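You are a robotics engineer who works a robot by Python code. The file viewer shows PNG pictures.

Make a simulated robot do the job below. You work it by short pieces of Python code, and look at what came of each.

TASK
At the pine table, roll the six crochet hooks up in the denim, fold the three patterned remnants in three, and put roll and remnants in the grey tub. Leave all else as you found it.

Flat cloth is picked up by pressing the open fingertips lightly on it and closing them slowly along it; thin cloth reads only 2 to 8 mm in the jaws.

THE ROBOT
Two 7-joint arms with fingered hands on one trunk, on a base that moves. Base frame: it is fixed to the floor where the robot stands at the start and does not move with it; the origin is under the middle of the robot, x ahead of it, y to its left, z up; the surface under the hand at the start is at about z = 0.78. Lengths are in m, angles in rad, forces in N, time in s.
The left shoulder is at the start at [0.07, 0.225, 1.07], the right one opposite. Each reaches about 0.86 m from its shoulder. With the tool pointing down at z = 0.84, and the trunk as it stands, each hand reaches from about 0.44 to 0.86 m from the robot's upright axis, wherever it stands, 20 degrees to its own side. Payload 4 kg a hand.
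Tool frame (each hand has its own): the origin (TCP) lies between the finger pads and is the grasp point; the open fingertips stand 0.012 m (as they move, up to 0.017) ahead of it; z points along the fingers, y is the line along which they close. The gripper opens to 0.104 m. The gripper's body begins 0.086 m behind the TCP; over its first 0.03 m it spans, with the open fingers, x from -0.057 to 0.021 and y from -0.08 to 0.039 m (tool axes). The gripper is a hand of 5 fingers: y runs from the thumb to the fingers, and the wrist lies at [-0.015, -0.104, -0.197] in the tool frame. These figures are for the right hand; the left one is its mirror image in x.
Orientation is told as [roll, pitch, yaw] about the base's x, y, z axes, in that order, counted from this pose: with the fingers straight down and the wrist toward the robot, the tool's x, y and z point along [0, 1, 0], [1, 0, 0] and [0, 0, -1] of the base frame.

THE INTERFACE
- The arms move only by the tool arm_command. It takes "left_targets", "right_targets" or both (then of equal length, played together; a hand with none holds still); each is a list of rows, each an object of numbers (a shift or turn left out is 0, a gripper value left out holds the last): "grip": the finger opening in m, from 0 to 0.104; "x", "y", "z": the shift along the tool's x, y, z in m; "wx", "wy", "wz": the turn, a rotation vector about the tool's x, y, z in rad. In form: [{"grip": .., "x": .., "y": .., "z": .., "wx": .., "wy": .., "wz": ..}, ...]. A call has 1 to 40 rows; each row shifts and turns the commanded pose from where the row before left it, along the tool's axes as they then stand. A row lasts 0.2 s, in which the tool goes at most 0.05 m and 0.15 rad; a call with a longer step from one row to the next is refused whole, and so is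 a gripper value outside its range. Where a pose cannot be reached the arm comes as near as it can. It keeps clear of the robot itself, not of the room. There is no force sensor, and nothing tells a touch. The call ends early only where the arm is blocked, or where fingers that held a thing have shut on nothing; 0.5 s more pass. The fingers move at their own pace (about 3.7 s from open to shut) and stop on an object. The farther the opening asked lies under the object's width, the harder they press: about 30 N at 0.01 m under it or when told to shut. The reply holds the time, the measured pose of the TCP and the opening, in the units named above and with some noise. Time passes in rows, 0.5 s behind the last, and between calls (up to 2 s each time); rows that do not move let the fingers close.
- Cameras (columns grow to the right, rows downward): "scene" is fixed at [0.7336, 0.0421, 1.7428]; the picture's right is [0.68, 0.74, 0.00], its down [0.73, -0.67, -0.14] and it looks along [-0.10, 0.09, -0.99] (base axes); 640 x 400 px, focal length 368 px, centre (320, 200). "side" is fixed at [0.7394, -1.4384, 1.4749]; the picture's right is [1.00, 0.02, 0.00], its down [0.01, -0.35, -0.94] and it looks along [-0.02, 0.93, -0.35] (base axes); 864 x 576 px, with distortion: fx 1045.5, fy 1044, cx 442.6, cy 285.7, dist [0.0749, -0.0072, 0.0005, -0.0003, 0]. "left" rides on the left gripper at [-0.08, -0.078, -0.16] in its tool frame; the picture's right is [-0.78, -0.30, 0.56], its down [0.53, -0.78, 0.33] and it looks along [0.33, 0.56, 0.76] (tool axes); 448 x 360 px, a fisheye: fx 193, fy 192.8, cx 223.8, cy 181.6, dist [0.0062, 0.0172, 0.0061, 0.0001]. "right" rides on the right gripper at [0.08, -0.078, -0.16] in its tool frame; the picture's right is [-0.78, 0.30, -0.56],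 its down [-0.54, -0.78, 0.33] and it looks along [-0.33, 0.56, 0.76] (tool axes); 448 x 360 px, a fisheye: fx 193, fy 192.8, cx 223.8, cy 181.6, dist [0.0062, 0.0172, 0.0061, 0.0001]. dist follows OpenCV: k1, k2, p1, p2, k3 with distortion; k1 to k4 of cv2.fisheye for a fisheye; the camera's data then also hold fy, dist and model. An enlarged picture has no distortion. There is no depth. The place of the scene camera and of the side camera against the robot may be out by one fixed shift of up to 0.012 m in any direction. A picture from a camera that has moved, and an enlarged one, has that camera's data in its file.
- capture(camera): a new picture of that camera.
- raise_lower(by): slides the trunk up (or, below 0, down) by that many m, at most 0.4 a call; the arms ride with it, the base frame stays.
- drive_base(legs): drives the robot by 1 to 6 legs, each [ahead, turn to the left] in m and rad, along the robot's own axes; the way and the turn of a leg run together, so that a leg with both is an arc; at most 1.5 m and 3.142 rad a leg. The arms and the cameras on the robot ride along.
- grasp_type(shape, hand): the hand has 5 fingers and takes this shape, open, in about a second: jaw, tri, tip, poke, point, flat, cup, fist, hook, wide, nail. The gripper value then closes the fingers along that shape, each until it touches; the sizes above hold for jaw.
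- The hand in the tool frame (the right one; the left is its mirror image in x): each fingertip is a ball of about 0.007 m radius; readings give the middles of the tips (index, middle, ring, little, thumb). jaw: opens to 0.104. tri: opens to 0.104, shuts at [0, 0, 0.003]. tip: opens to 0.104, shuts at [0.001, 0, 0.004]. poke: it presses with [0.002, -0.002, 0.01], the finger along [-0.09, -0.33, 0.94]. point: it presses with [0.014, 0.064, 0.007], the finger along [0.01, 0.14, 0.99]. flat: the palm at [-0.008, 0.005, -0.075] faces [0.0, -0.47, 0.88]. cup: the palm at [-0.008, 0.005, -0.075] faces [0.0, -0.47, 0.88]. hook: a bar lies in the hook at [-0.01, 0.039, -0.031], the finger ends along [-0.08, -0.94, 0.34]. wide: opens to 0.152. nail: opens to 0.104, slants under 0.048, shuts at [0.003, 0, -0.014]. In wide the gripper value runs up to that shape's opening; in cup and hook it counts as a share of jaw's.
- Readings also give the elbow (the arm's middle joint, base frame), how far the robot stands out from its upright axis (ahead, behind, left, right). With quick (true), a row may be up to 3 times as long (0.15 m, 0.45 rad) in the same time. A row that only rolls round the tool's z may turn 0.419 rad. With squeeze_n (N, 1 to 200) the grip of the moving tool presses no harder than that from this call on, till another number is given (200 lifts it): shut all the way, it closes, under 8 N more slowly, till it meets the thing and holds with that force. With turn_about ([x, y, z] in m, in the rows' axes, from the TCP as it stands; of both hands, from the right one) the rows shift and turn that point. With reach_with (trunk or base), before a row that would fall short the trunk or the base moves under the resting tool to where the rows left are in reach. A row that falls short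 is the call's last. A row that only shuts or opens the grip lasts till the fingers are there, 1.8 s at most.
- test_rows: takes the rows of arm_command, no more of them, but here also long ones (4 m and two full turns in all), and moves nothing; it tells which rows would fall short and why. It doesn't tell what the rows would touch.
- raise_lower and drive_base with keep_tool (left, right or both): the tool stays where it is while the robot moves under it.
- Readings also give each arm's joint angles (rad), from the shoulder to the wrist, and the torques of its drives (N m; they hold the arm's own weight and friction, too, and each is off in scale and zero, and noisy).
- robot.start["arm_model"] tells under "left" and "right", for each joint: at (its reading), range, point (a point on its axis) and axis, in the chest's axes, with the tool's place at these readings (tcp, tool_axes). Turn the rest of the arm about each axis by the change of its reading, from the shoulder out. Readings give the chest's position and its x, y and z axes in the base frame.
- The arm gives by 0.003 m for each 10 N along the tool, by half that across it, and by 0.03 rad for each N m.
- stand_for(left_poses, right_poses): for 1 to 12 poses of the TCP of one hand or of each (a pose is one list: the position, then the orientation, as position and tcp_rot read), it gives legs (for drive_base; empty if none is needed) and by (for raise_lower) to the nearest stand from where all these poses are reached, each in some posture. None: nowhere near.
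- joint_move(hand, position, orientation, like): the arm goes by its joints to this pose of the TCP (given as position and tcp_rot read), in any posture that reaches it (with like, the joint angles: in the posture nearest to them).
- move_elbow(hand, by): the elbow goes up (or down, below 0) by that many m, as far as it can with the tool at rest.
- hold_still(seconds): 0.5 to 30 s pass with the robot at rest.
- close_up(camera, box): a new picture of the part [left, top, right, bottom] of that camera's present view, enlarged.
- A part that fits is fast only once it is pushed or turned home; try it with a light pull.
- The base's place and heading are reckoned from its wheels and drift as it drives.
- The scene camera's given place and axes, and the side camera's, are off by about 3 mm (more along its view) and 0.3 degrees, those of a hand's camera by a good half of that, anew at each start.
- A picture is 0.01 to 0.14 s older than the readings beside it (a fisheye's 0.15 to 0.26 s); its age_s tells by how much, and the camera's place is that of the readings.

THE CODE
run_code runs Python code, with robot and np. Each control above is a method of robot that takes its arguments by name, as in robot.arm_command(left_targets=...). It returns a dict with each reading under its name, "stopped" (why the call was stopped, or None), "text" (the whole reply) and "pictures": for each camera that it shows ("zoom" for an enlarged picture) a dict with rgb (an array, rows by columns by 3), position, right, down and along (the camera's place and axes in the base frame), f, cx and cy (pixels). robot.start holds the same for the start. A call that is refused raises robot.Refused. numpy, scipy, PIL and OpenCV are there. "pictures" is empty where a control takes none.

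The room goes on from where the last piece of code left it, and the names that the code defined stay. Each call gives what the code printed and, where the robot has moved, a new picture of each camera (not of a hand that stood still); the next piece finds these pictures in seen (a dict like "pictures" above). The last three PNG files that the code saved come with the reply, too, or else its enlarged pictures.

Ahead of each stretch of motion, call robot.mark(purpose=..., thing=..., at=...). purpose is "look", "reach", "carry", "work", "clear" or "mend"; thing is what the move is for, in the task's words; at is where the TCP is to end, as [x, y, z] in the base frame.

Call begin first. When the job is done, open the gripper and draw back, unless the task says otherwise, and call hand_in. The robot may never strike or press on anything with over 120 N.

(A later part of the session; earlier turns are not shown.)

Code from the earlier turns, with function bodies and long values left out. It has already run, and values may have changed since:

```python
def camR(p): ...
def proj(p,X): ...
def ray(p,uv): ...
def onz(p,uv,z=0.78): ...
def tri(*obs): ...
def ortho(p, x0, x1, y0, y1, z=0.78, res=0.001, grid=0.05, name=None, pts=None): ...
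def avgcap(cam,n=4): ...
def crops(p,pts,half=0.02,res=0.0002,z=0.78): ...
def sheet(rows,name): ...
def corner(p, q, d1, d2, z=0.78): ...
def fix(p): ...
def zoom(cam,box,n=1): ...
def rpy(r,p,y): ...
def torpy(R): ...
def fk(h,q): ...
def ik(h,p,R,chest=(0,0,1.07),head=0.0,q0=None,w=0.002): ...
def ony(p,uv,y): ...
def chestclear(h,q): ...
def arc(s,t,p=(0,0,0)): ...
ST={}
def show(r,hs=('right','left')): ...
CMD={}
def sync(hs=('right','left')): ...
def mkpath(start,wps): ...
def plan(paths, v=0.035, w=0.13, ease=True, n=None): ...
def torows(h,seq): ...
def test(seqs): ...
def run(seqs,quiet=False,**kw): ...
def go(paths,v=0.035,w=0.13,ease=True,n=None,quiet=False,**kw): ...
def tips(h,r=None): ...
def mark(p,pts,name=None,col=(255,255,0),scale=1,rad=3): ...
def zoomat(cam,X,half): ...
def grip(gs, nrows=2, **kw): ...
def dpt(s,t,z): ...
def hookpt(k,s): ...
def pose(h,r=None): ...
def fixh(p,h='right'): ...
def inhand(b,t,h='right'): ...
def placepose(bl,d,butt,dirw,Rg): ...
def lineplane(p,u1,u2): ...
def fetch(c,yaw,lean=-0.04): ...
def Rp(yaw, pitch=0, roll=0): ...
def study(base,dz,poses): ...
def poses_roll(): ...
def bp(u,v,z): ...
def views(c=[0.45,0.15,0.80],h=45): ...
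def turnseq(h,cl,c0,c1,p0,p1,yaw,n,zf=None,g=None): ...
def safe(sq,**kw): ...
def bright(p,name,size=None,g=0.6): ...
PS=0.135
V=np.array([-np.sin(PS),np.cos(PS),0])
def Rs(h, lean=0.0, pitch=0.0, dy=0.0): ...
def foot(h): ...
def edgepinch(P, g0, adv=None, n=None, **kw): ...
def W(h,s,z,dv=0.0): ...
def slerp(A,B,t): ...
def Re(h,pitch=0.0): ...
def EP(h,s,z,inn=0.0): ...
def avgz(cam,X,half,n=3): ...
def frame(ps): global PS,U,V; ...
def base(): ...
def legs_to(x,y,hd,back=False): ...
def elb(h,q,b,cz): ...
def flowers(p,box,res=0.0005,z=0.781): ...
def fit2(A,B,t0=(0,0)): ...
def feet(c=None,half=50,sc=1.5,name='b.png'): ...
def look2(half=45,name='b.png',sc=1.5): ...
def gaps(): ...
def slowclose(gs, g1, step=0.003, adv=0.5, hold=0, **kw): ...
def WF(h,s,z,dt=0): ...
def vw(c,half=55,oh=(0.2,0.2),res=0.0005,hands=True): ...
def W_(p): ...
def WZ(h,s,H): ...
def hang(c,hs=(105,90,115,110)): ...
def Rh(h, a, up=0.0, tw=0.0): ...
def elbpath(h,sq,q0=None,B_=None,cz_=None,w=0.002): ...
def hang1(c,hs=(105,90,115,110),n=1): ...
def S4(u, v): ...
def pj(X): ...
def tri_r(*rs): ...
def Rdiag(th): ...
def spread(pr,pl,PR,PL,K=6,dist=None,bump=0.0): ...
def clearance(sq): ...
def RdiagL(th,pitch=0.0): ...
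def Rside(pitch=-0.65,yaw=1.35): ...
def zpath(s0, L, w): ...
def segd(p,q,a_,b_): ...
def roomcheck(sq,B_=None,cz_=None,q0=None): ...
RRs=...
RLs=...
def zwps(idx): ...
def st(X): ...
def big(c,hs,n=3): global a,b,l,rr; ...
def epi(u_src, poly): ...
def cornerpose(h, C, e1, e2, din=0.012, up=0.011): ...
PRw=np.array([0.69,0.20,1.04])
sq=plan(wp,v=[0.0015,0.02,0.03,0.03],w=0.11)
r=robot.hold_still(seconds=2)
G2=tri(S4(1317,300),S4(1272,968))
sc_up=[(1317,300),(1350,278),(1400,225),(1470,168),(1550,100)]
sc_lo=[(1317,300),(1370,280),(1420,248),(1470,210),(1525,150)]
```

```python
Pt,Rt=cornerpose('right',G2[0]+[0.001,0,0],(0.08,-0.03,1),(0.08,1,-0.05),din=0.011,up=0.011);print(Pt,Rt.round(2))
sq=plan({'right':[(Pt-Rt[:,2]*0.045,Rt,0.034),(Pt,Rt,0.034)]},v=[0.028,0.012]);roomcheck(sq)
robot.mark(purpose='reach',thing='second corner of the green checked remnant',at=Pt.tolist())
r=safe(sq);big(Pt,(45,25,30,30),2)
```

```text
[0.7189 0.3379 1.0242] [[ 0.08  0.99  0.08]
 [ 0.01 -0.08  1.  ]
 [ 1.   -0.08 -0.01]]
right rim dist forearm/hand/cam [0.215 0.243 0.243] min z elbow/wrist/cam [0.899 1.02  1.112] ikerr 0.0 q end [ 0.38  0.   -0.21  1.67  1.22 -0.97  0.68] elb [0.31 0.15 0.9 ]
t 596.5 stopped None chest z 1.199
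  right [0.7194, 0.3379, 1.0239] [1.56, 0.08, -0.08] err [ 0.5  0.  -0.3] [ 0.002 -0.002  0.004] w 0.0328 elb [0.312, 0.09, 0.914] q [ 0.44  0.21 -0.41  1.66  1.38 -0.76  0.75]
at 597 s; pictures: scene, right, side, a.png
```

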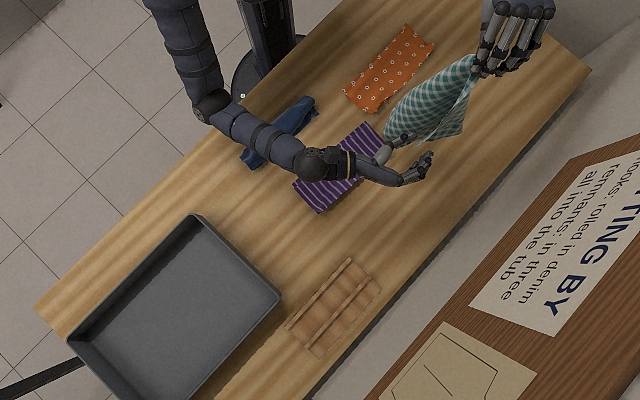

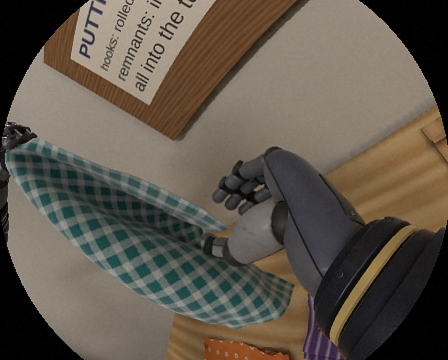

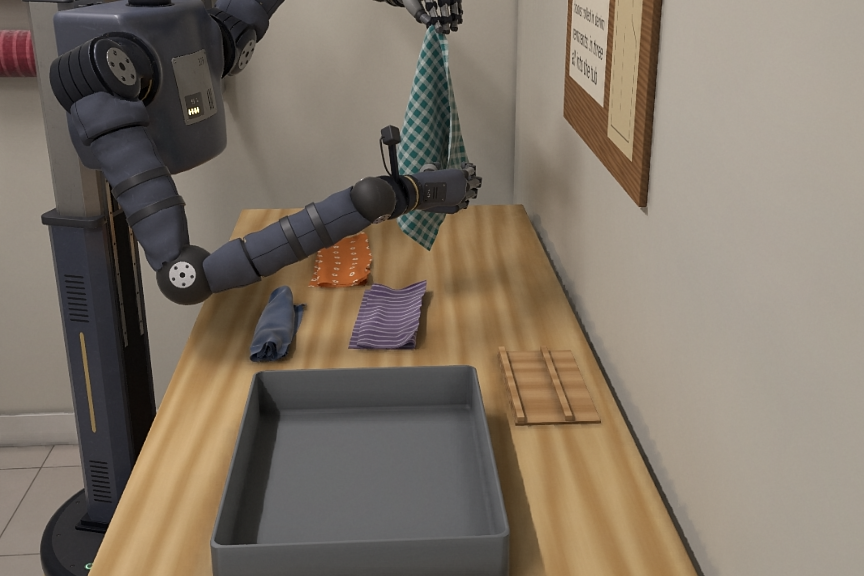

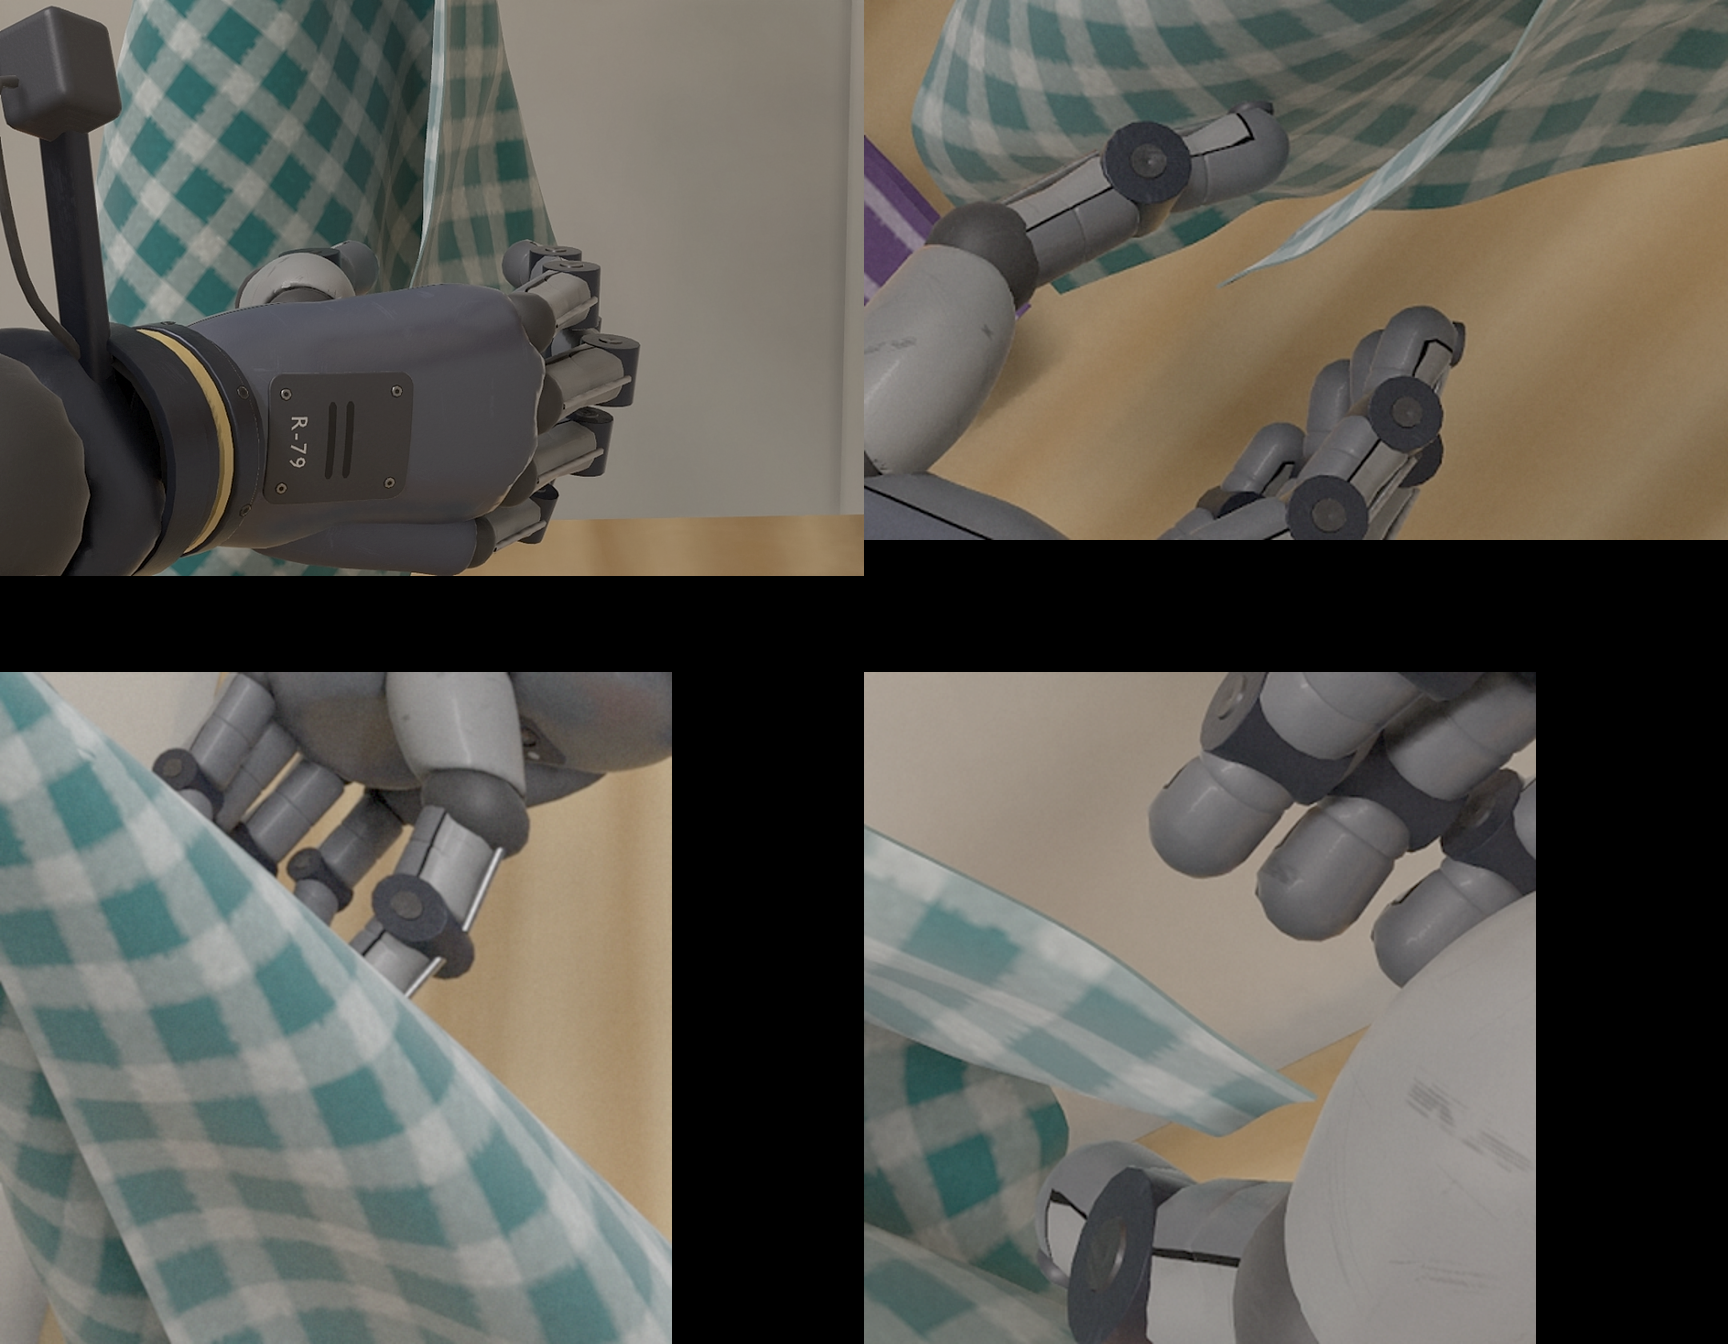

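```python
robot.mark(purpose='reach',thing='second corner of the green checked remnant (pinch)',at=Pt.tolist())
p0,R0=CMD['right'];p1=p0-R0[:,1]*0.004
r=run({'right':[(p1,R0,0.0)]*4},squeeze_n=25);gaps()
pr,Rr=CMD['right'];pl,Rl=CMD['left'];print('span',np.linalg.norm(pr-pl))
N0=np.array([0.712,0.25,0.0]);TT={'left':0.1145,'right':-0.1145}
MIR=lambda R_: (lambda M: M@R_@np.diag([-1.,1,1]))(np.eye(3)-2*np.outer(V,V))
PR=WZ('right',0.0,0.355);PL=WZ('left',0.0,0.355)
RR1=MIR(RdiagL(0.5));RL1=MIR(Rdiag(1.83))
SP=spread(pr,pl,PR,PL,bump=0.02)
sq=plan({'right':[(p,slerp(Rr,RR1,u),0.0) for u,p,q in SP],'left':[(q,slerp(Rl,RL1,u),0.0) for u,p,q in SP]},v=0.022,w=0.10)
print(len(sq['left']),test(sq));roomcheck(sq);print(clearance(sq).min())
RLg=[MIR(R_) for R_ in RRs];RRg=[MIR(R_) for R_ in RLs]
for hd in (-0.229,-0.1,0.0):
  for cz_ in (1.2,1.12):
    print('head',hd,cz_)
    for h,R_ in(('right',RRg[7]),('right',RRg[6]),('left',RLg[7])):
        q,e,er=ik(h,WZ(h,0.078,0.023),R_,chest=(0.158,0.414,cz_),head=hd);print('  ',h,q.round(2),round(e,3),round(er,2))
```

```text
t 597.8 stopped None chest z 1.199
  right [0.7156, 0.3382, 1.0244] [1.56, 0.08, -0.08] err [ 0.7 -0.  -0.1] [ 0.002 -0.002  0.004] w 0.0 elb [0.309, 0.089, 0.913] q [ 0.44  0.21 -0.41  1.67  1.37 -0.76  0.76]
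right i-t 0.0166 m-t 0.0201 w 0.0
left i-t 0.0129 m-t 0.0104 w 0.0
span 0.2366975533957539
18 every row is in reach
left fingertips at the last pose, as now bent (base frame): [[0.703, 0.356, 1.136], [0.715, 0.365, 1.144], [0.724, 0.376, 1.157], [0.724, 0.388, 1.173], [0.709, 0.367, 1.135]]
right fingertips at the last pose, as now bent (base frame): [[0.725, 0.144, 1.136], [0.731, 0.127, 1.138], [0.734, 0.11, 1.141], [0.737, 0.096, 1.154], [0.717, 0.133, 1.132]]
right rim dist forearm/hand/cam [0.208 0.306 0.306] min z elbow/wrist/cam [0.917 1.031 1.122] ikerr 0.0 q end [ 1.1   0.67 -0.61  1.83  1.07 -1.31  0.14] elb [ 0.37 -0.07  1.09]
left rim dist forearm/hand/cam [0.726 0.631 0.634] min z elbow/wrist/cam [1.299 1.152 1.096] ikerr 0.001 q end [ 2.13  0.91 -2.42  2.21  2.07  0.67 -1.08] elb [0.52 0.82 1.3 ]
0.224
head -0.229 1.2
   right [ 1.29 -0.09 -1.25  0.13  1.2  -1.18 -0.14] 0.01 0.05
   right [ 1.23  0.09 -1.27  0.48  1.17 -1.14  0.03] 0.0 0.0
   left [ 0.58  0.4  -0.52  1.23  1.45 -0.94 -1.02] 0.0 0.0
head -0.229 1.12
   right [ 1.41 -0.09 -1.19  0.13  1.17 -1.35 -0.14] 0.002 0.01
   right [ 1.32  0.19 -1.27  0.71  1.19 -1.3   0.14] 0.0 0.0
   left [ 0.67  0.48 -0.56  1.41  1.43 -1.   -0.79] 0.0 0.0
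head -0.1 1.2
   right [ 1.23  0.19 -1.24  0.43  1.19 -1.28  0.  ] 0.0 0.0
   right [ 1.18  0.39 -1.3   0.82  1.18 -1.17  0.21] 0.0 0.0
   left [ 0.69  0.23 -0.58  1.06  1.43 -0.98 -1.1 ] 0.0 0.0
head -0.1 1.12
   right [ 1.33  0.3  -1.25  0.67  1.22 -1.44  0.12] 0.0 0.0
   right [ 1.29  0.45 -1.28  0.97  1.2  -1.32  0.27] 0.0 0.0
   left [ 0.77  0.31 -0.63  1.25  1.41 -1.03 -0.86] 0.0 0.0
head 0.0 1.2
   right [ 1.18  0.44 -1.26  0.72  1.22 -1.31  0.15] 0.0 0.0
   right [ 1.15  0.58 -1.3   0.99  1.19 -1.17  0.29] 0.0 0.0
   left [ 0.77  0.09 -0.61  0.9   1.42 -1.   -1.18] 0.0 0.0
head 0.0 1.12
   right [ 1.29  0.51 -1.26  0.88  1.25 -1.45  0.22] 0.0 0.0
   right [ 1.26  0.64 -1.28  1.12  1.22 -1.32  0.34] 0.0 0.0
   left [ 0.83  0.16 -0.66  1.12  1.4  -1.06 -0.93] 0.0 0.0
at 598 s; pictures: scene, right, side
```

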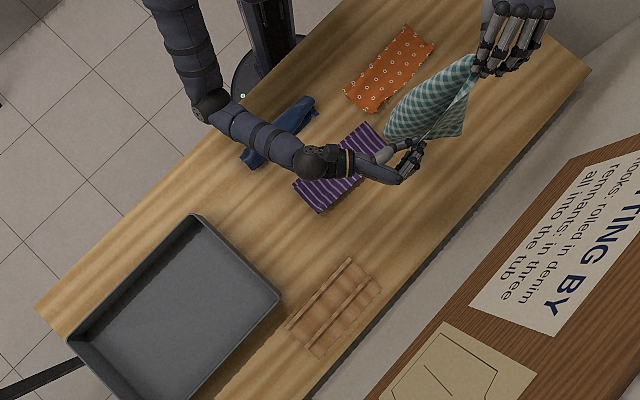

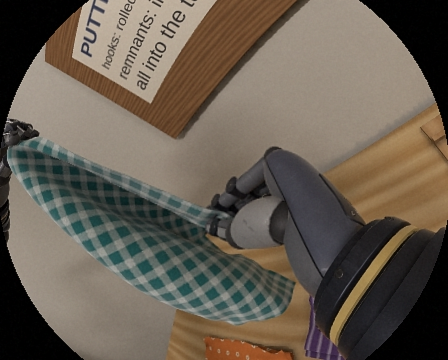

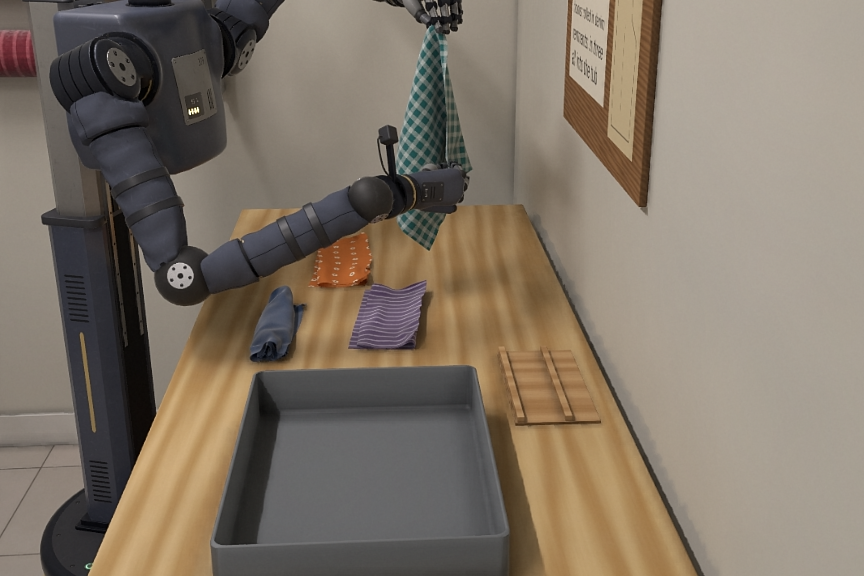

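```python
robot.mark(purpose='work',thing='green checked remnant (spread it by two corners)',at=PR.tolist())
r=safe(sq);gaps()
r=robot.hold_still(seconds=1);ST['r']=r
big([0.712,0.25,0.97],(130,70,130,110),1)
```

```text
t 603.5 stopped None chest z 1.1999
  right [0.7209, 0.1356, 1.1397] [-0.063, -0.347, 0.438] err [ 0.9 -0.2 -0.3] [ 0.002 -0.     0.   ] w 0.0 elb [0.367, -0.063, 1.094] q [ 1.1   0.67 -0.6   1.82  1.08 -1.3   0.13]
  left [0.7055, 0.3644, 1.1393] [1.033, -0.749, -1.859] err [ 1.5  0.2 -0.7] [ 0.004  0.001 -0.002] w 0.0 elb [0.518, 0.839, 1.259] q [ 1.94  0.99 -2.17  2.19  2.13  0.54 -1.22]
right i-t 0.0095 m-t 0.0113 w 0.0
left i-t 0.012 m-t 0.0107 w 0.0
at 605 s; pictures: scene, right, left, side, a.png
```

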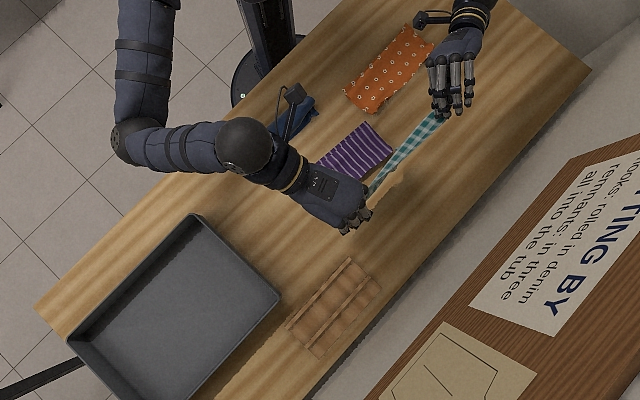

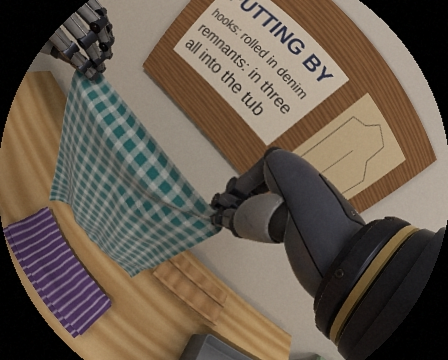

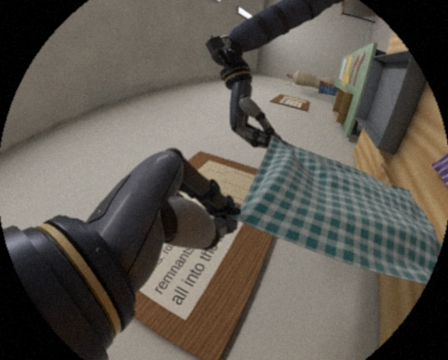

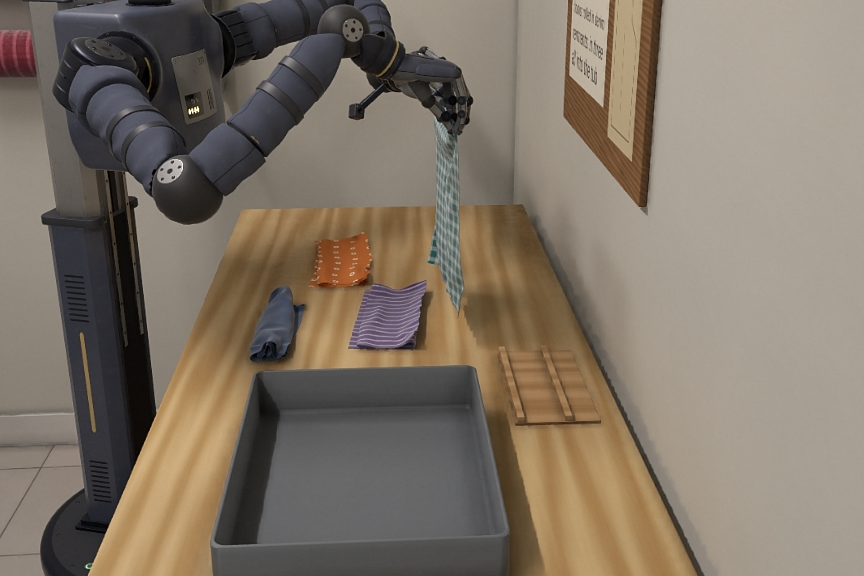

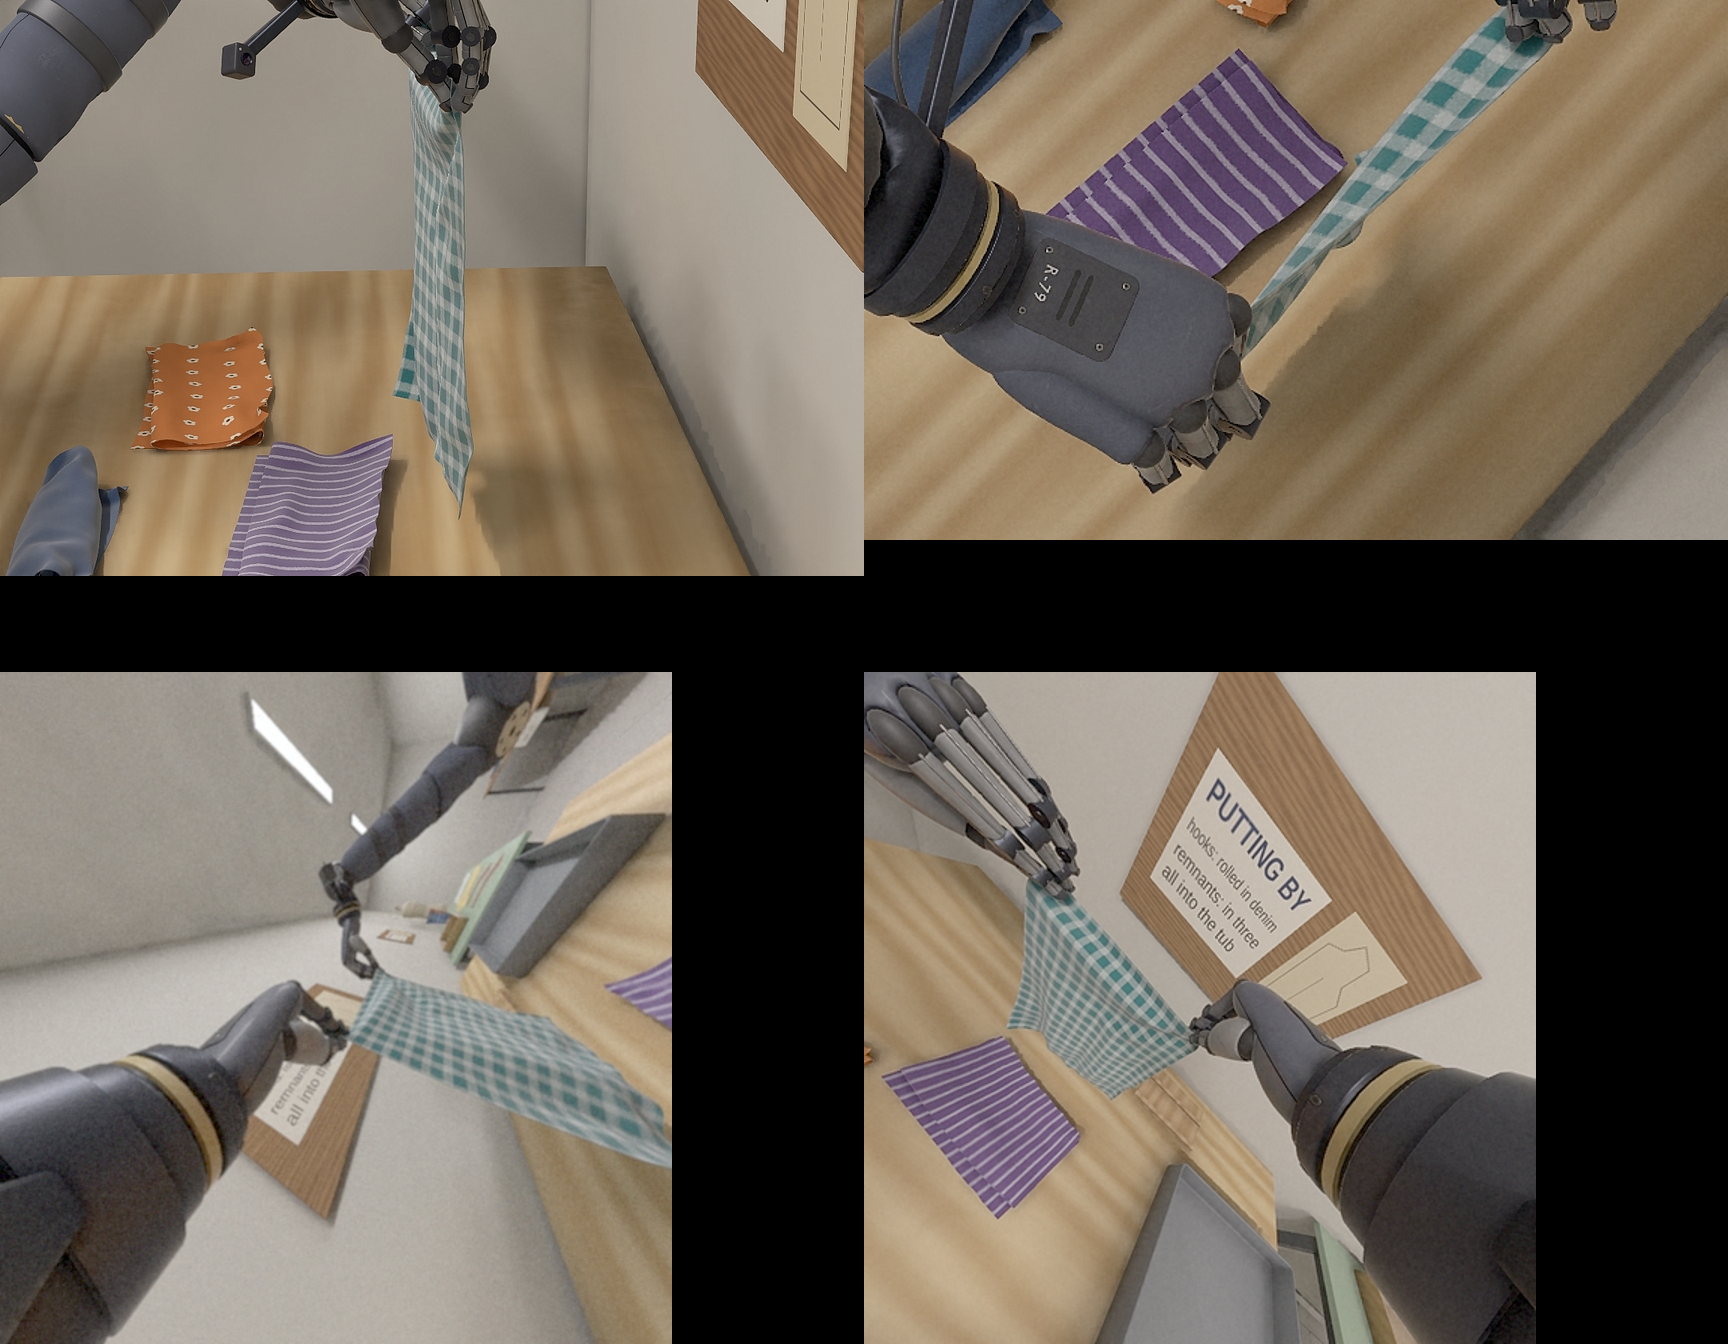

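```python
BR=tri(S4(459,519),S4(1113,1099));BL=tri(S4(393,395),S4(1356,158),S4(1008,1027));print(BR,BL)
for X in (BR[0],BL[0]): print(st(X),'below',1.1395-X[2])
L=0.298;w=0.098;s0=0.0
RRg[7]=Rp(PS+0.05,0.32);RRg[6]=Rp(PS+0.05,0.27);RRg[5]=Rp(PS+0.08,0.15)
RRs_old,RLs_old=RRs,RLs;RRs,RLs=RRg,RLg
DH={'left':0.0,'right':0.0}
pts=[(s0+0.0,L+0.004),(s0+0.048,L-0.03)]+zpath(s0,L,w)
sq=plan(zwps(range(8)),v=0.02,w=0.1);print(len(sq['left']),test(sq));roomcheck(sq);print(clearance(sq).min())
```

```text
(array([0.7326, 0.123 , 0.8311]), [0.0016, 0.0016]) (array([0.6761, 0.3622, 0.8415]), [0.0013, 0.0018, 0.0024])
[ 0.0116 -0.1282  0.8311] below 0.3084071774174
[-0.0279  0.1144  0.8415] below 0.2980008005353669
24 every row is in reach
left fingertips at the last pose, as now bent (base frame): [[0.777, 0.364, 0.805], [0.792, 0.37, 0.803], [0.81, 0.378, 0.806], [0.824, 0.385, 0.817], [0.782, 0.375, 0.804]]
right fingertips at the last pose, as now bent (base frame): [[0.802, 0.149, 0.801], [0.805, 0.13, 0.801], [0.801, 0.114, 0.807], [0.81, 0.099, 0.818], [0.8, 0.139, 0.805]]
right rim dist forearm/hand/cam [0.212 0.234 0.278] min z elbow/wrist/cam [1.01  1.028 0.984] ikerr 0.0 q end [ 1.08  0.14 -0.89  0.7   0.8  -1.2   0.06] elb [0.46 0.08 1.05]
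left rim dist forearm/hand/cam [0.632 0.523 0.545] min z elbow/wrist/cam [1.074 0.948 0.928] ikerr 0.0 q end [ 1.09  0.66 -1.57  1.23  2.49 -0.44 -1.35] elb [0.56 0.74 1.07]
0.188
at 605 s; pictures: scene, side
```

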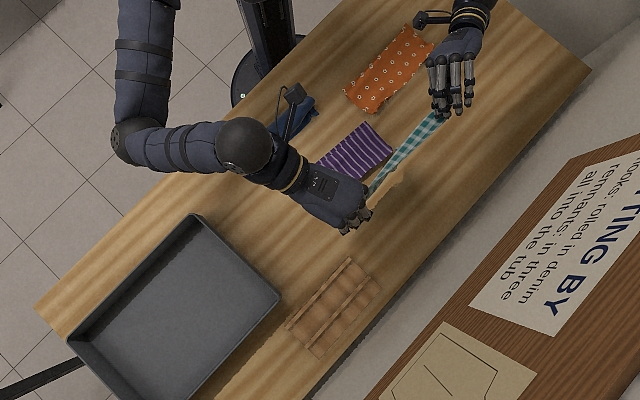

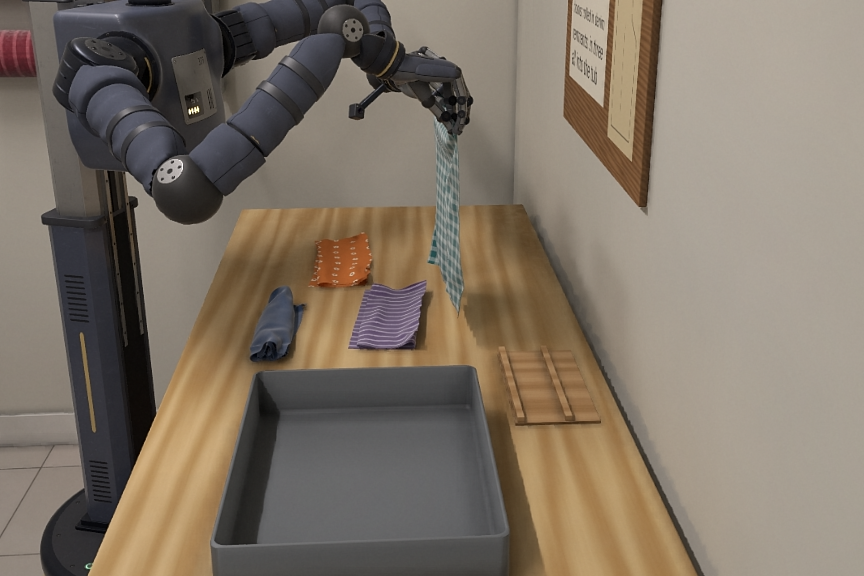

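```python
L=0.304;s0=0.016;w=0.099;DH={'left':-0.003,'right':0.003}
pts=[(s0-0.012,L+0.002),(s0+0.04,L-0.032)]+zpath(s0,L,w)
robot.mark(purpose='work',thing='green checked remnant (lay the first third)',at=WZ('right',*pts[2]).tolist())
sq=plan(zwps(range(3)),v=0.017,w=0.1);r=safe(sq);gaps()
big([0.765,0.25,0.83],(90,55,110,80),2)
```

```text
t 608.6 stopped None chest z 1.1999
  right [0.8261, 0.1439, 0.9741] [-0.012, -0.178, 0.255] err [ 1.   0.7 -0.6] [ 0.004 -0.001  0.007] w 0.0 elb [0.414, 0.009, 1.055] q [ 1.03  0.4  -0.77  1.31  0.82 -1.1   0.1 ]
  left [0.8101, 0.3715, 0.9678] [0.347, -0.597, -1.031] err [ 1.  -0.1 -0.9] [ 0.001  0.004 -0.003] w 0.0 elb [0.577, 0.752, 1.24] q [ 1.77  0.68 -2.28  1.81  2.75  0.59 -1.21]
right i-t 0.0103 m-t 0.012 w 0.0
left i-t 0.012 m-t 0.0118 w 0.0
at 609 s; pictures: scene, right, left, side, a.png
```

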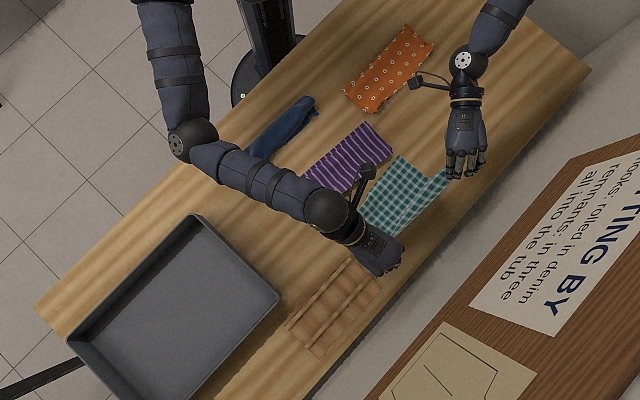

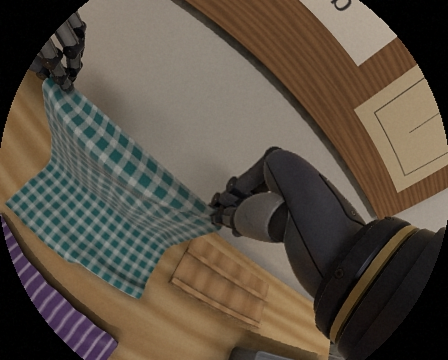

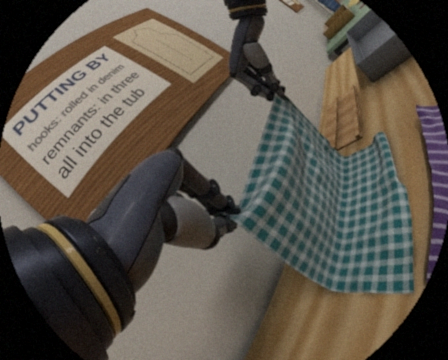

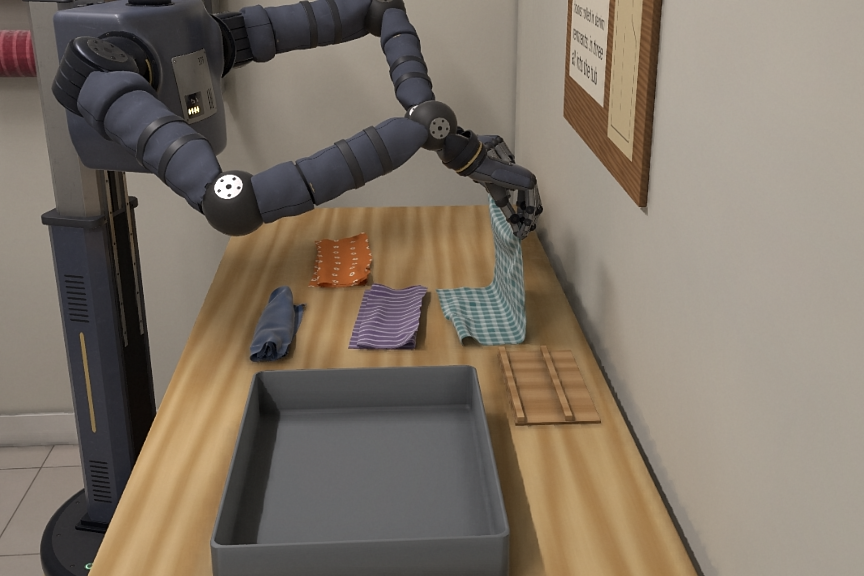

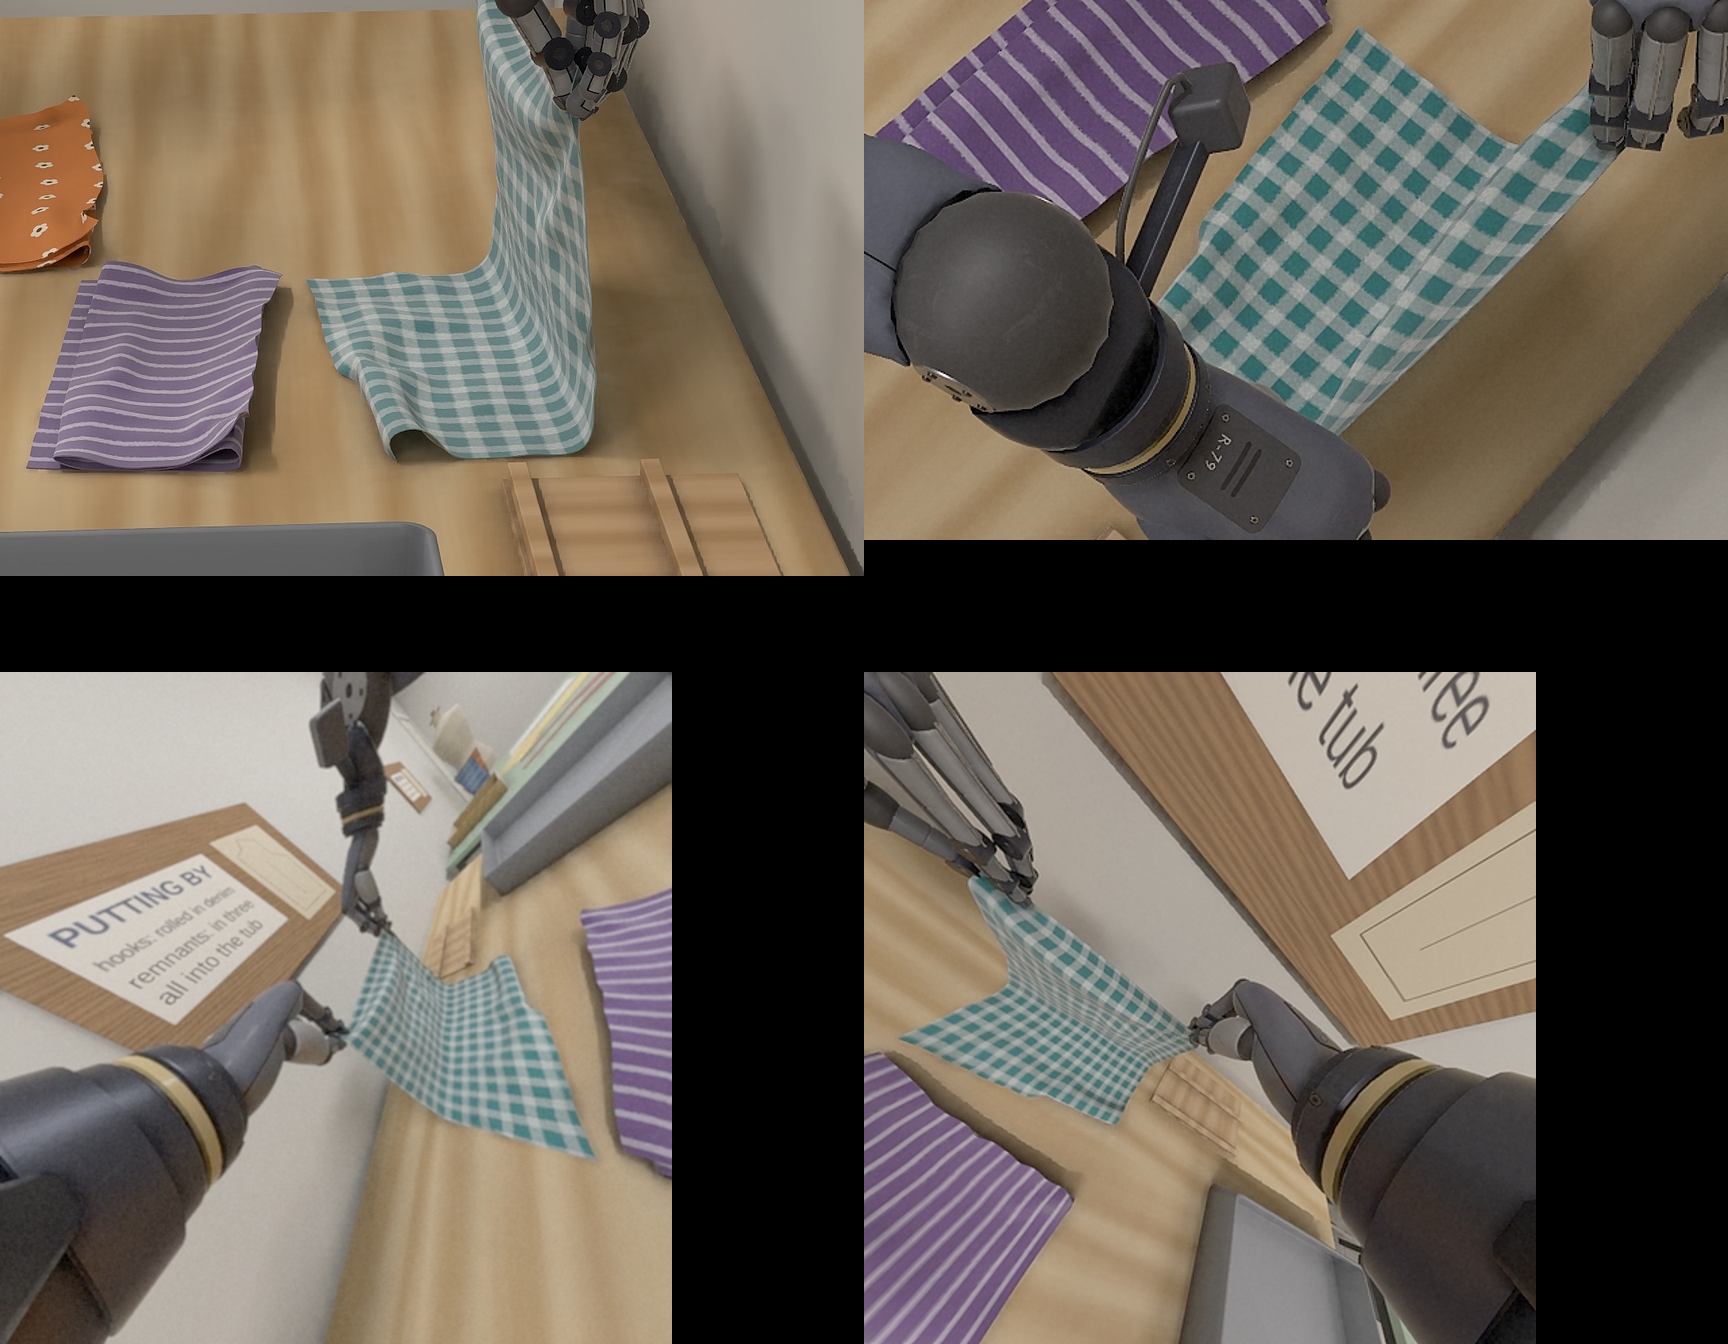

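```python
BR=tri(S4(398,463),S4(1118,1122));BL=tri(S4(307,279),S4(1357,30),S4(597,1158),S4(899,1044));print(BR,BL);print(st(BR[0]),st(BL[0]))
print('bend R',st(onz(*S4(590,445),0.788)),'bend L',st(tri(S4(488,262),S4(1008,985))[0]))
print('arch',st(tri(S4(405,430),S4(503,955))[0]))
big([0.76,0.17,0.79],(30,30,35,35),3)
```

```text
(array([0.7442, 0.1169, 0.7833]), [0.0002, 0.0002]) (array([0.69  , 0.3751, 0.7827]), [0.002, 0.0006, 0.0025, 0.0038])
[ 0.0228 -0.135   0.7833] [-0.0132  0.1264  0.7827]
bend R [ 0.1215 -0.128   0.788 ] bend L [0.0941 0.1373 0.7881]
arch [ 0.0246 -0.129   0.798 ]
at 609 s; pictures: a.png
```

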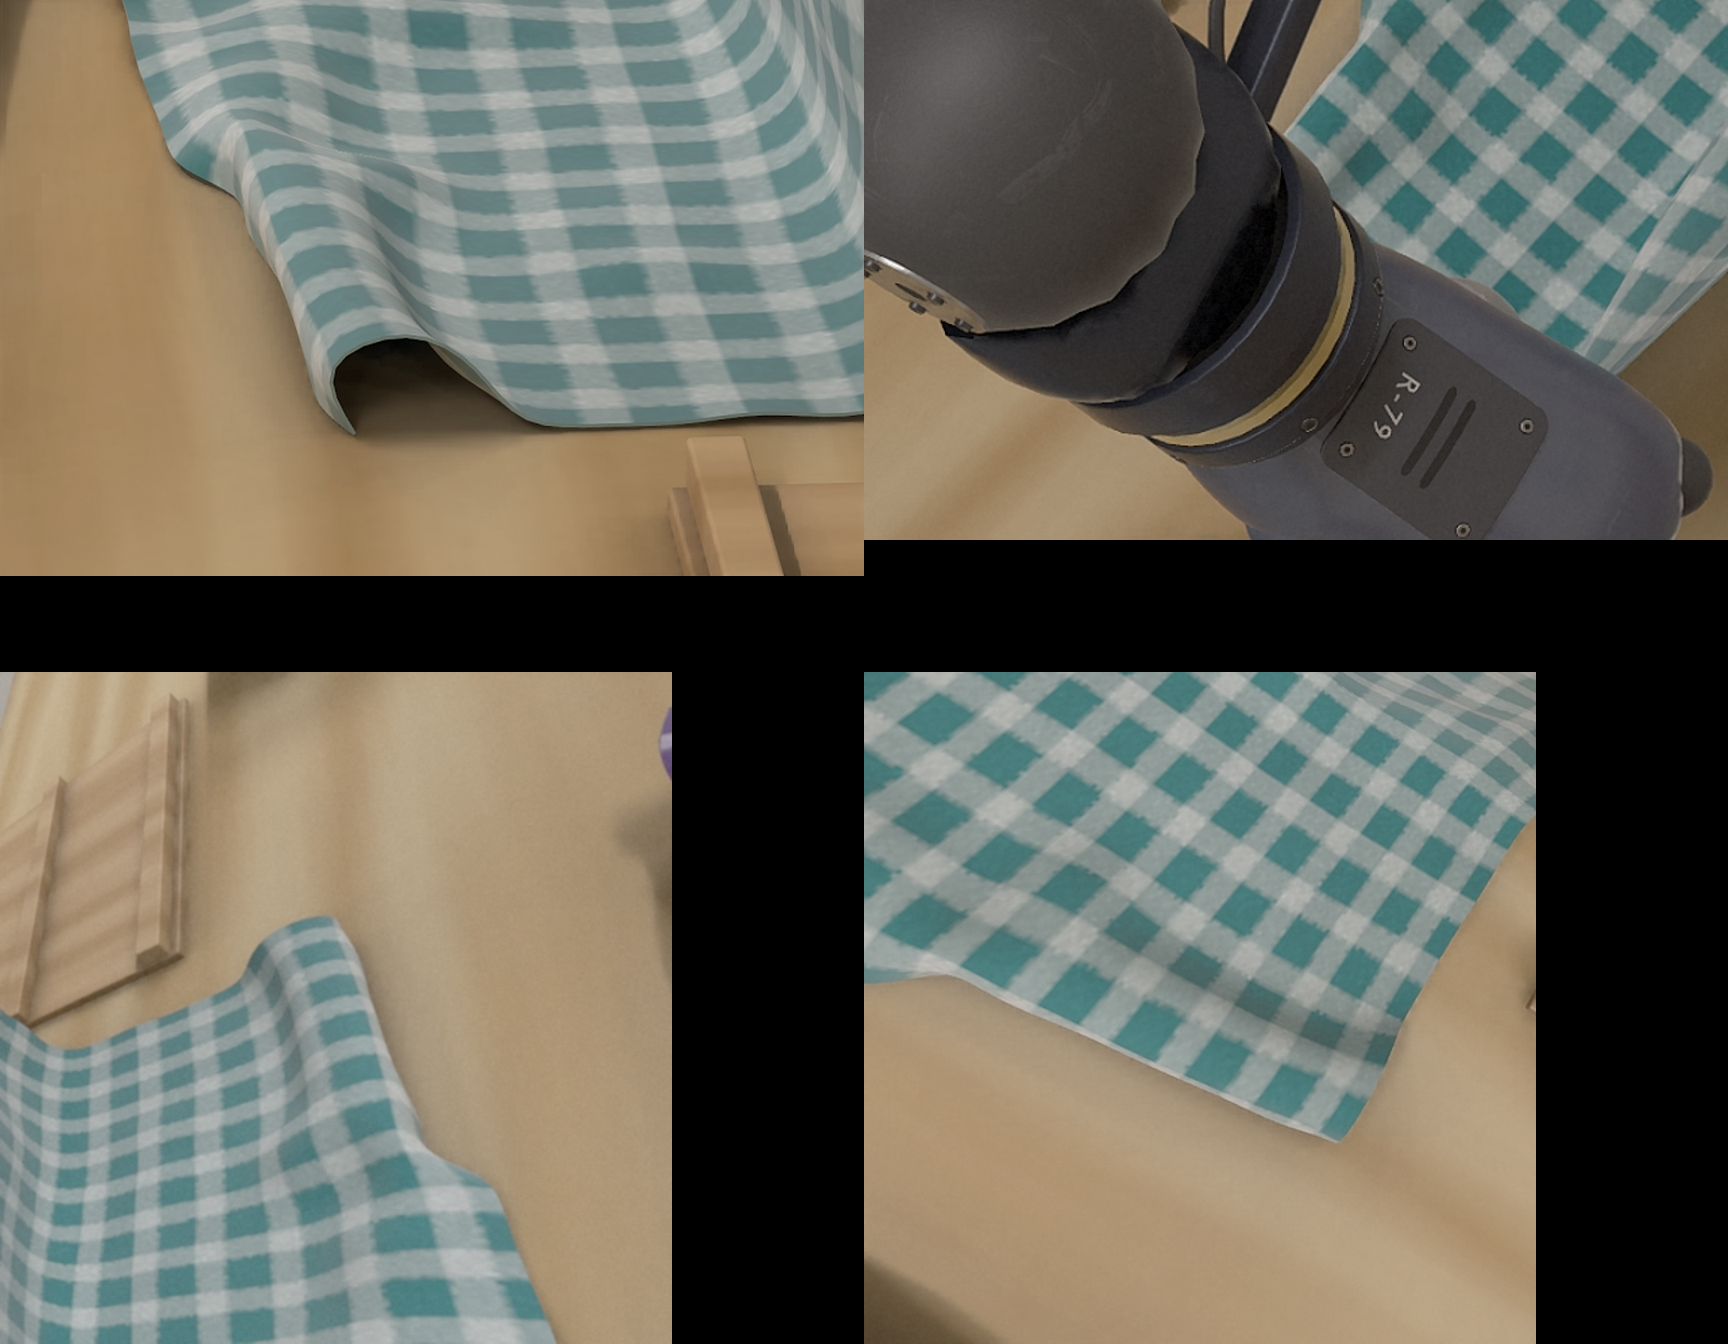

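```python
DS={'right':0.008,'left':-0.004}
robot.mark(purpose='work',thing='green checked remnant (lay the middle third)',at=WZ('right',-0.009,0.097).tolist())
wp={'right':[(WZ('right',0.096,0.203),RRs[2],0.0),(WZ('right',0.044,0.151),RRs[3],0.0),(WZ('right',-0.009,0.096),RRs[4],0.0)],
    'left':[(WZ('left',0.087,0.184),RLs[2],0.0),(WZ('left',0.034,0.144),RLs[3],0.0),(WZ('left',-0.019,0.094),RLs[4],0.0)]}
sq=plan(wp,v=0.016,w=0.1);roomcheck(sq);r=safe(sq);gaps()
big([0.755,0.25,0.81],(55,50,100,70),2)
```

```text
right rim dist forearm/hand/cam [0.213 0.251 0.312] min z elbow/wrist/cam [1.011 1.083 1.045] ikerr 0.0 q end [ 0.81  0.56 -0.81  1.64  0.74 -1.28  0.34] elb [ 0.35 -0.03  1.01]
left rim dist forearm/hand/cam [0.632 0.525 0.545] min z elbow/wrist/cam [1.203 1.004 0.963] ikerr 0.0 q end [ 1.64  0.67 -2.36  2.04  2.7   0.75 -1.26] elb [0.58 0.75 1.2 ]
t 611.7 stopped None chest z 1.199
  right [0.712, 0.1357, 0.8805] [0.002, 0.051, 0.173] err [ 1.   0.5 -0.5] [0.002 0.001 0.003] w 0.0 elb [0.348, -0.024, 1.01] q [ 0.81  0.56 -0.8   1.63  0.75 -1.28  0.32]
  left [0.6855, 0.3633, 0.8786] [0.255, -0.48, -1.084] err [ 0.5  0.4 -0.4] [ 0.002 -0.004 -0.002] w 0.0 elb [0.584, 0.743, 1.206] q [ 1.65  0.65 -2.37  2.04  2.71  0.76 -1.24]
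right i-t 0.0103 m-t 0.012 w 0.0
left i-t 0.0115 m-t 0.0104 w 0.0
at 612 s; pictures: scene, right, left, side, a.png
```

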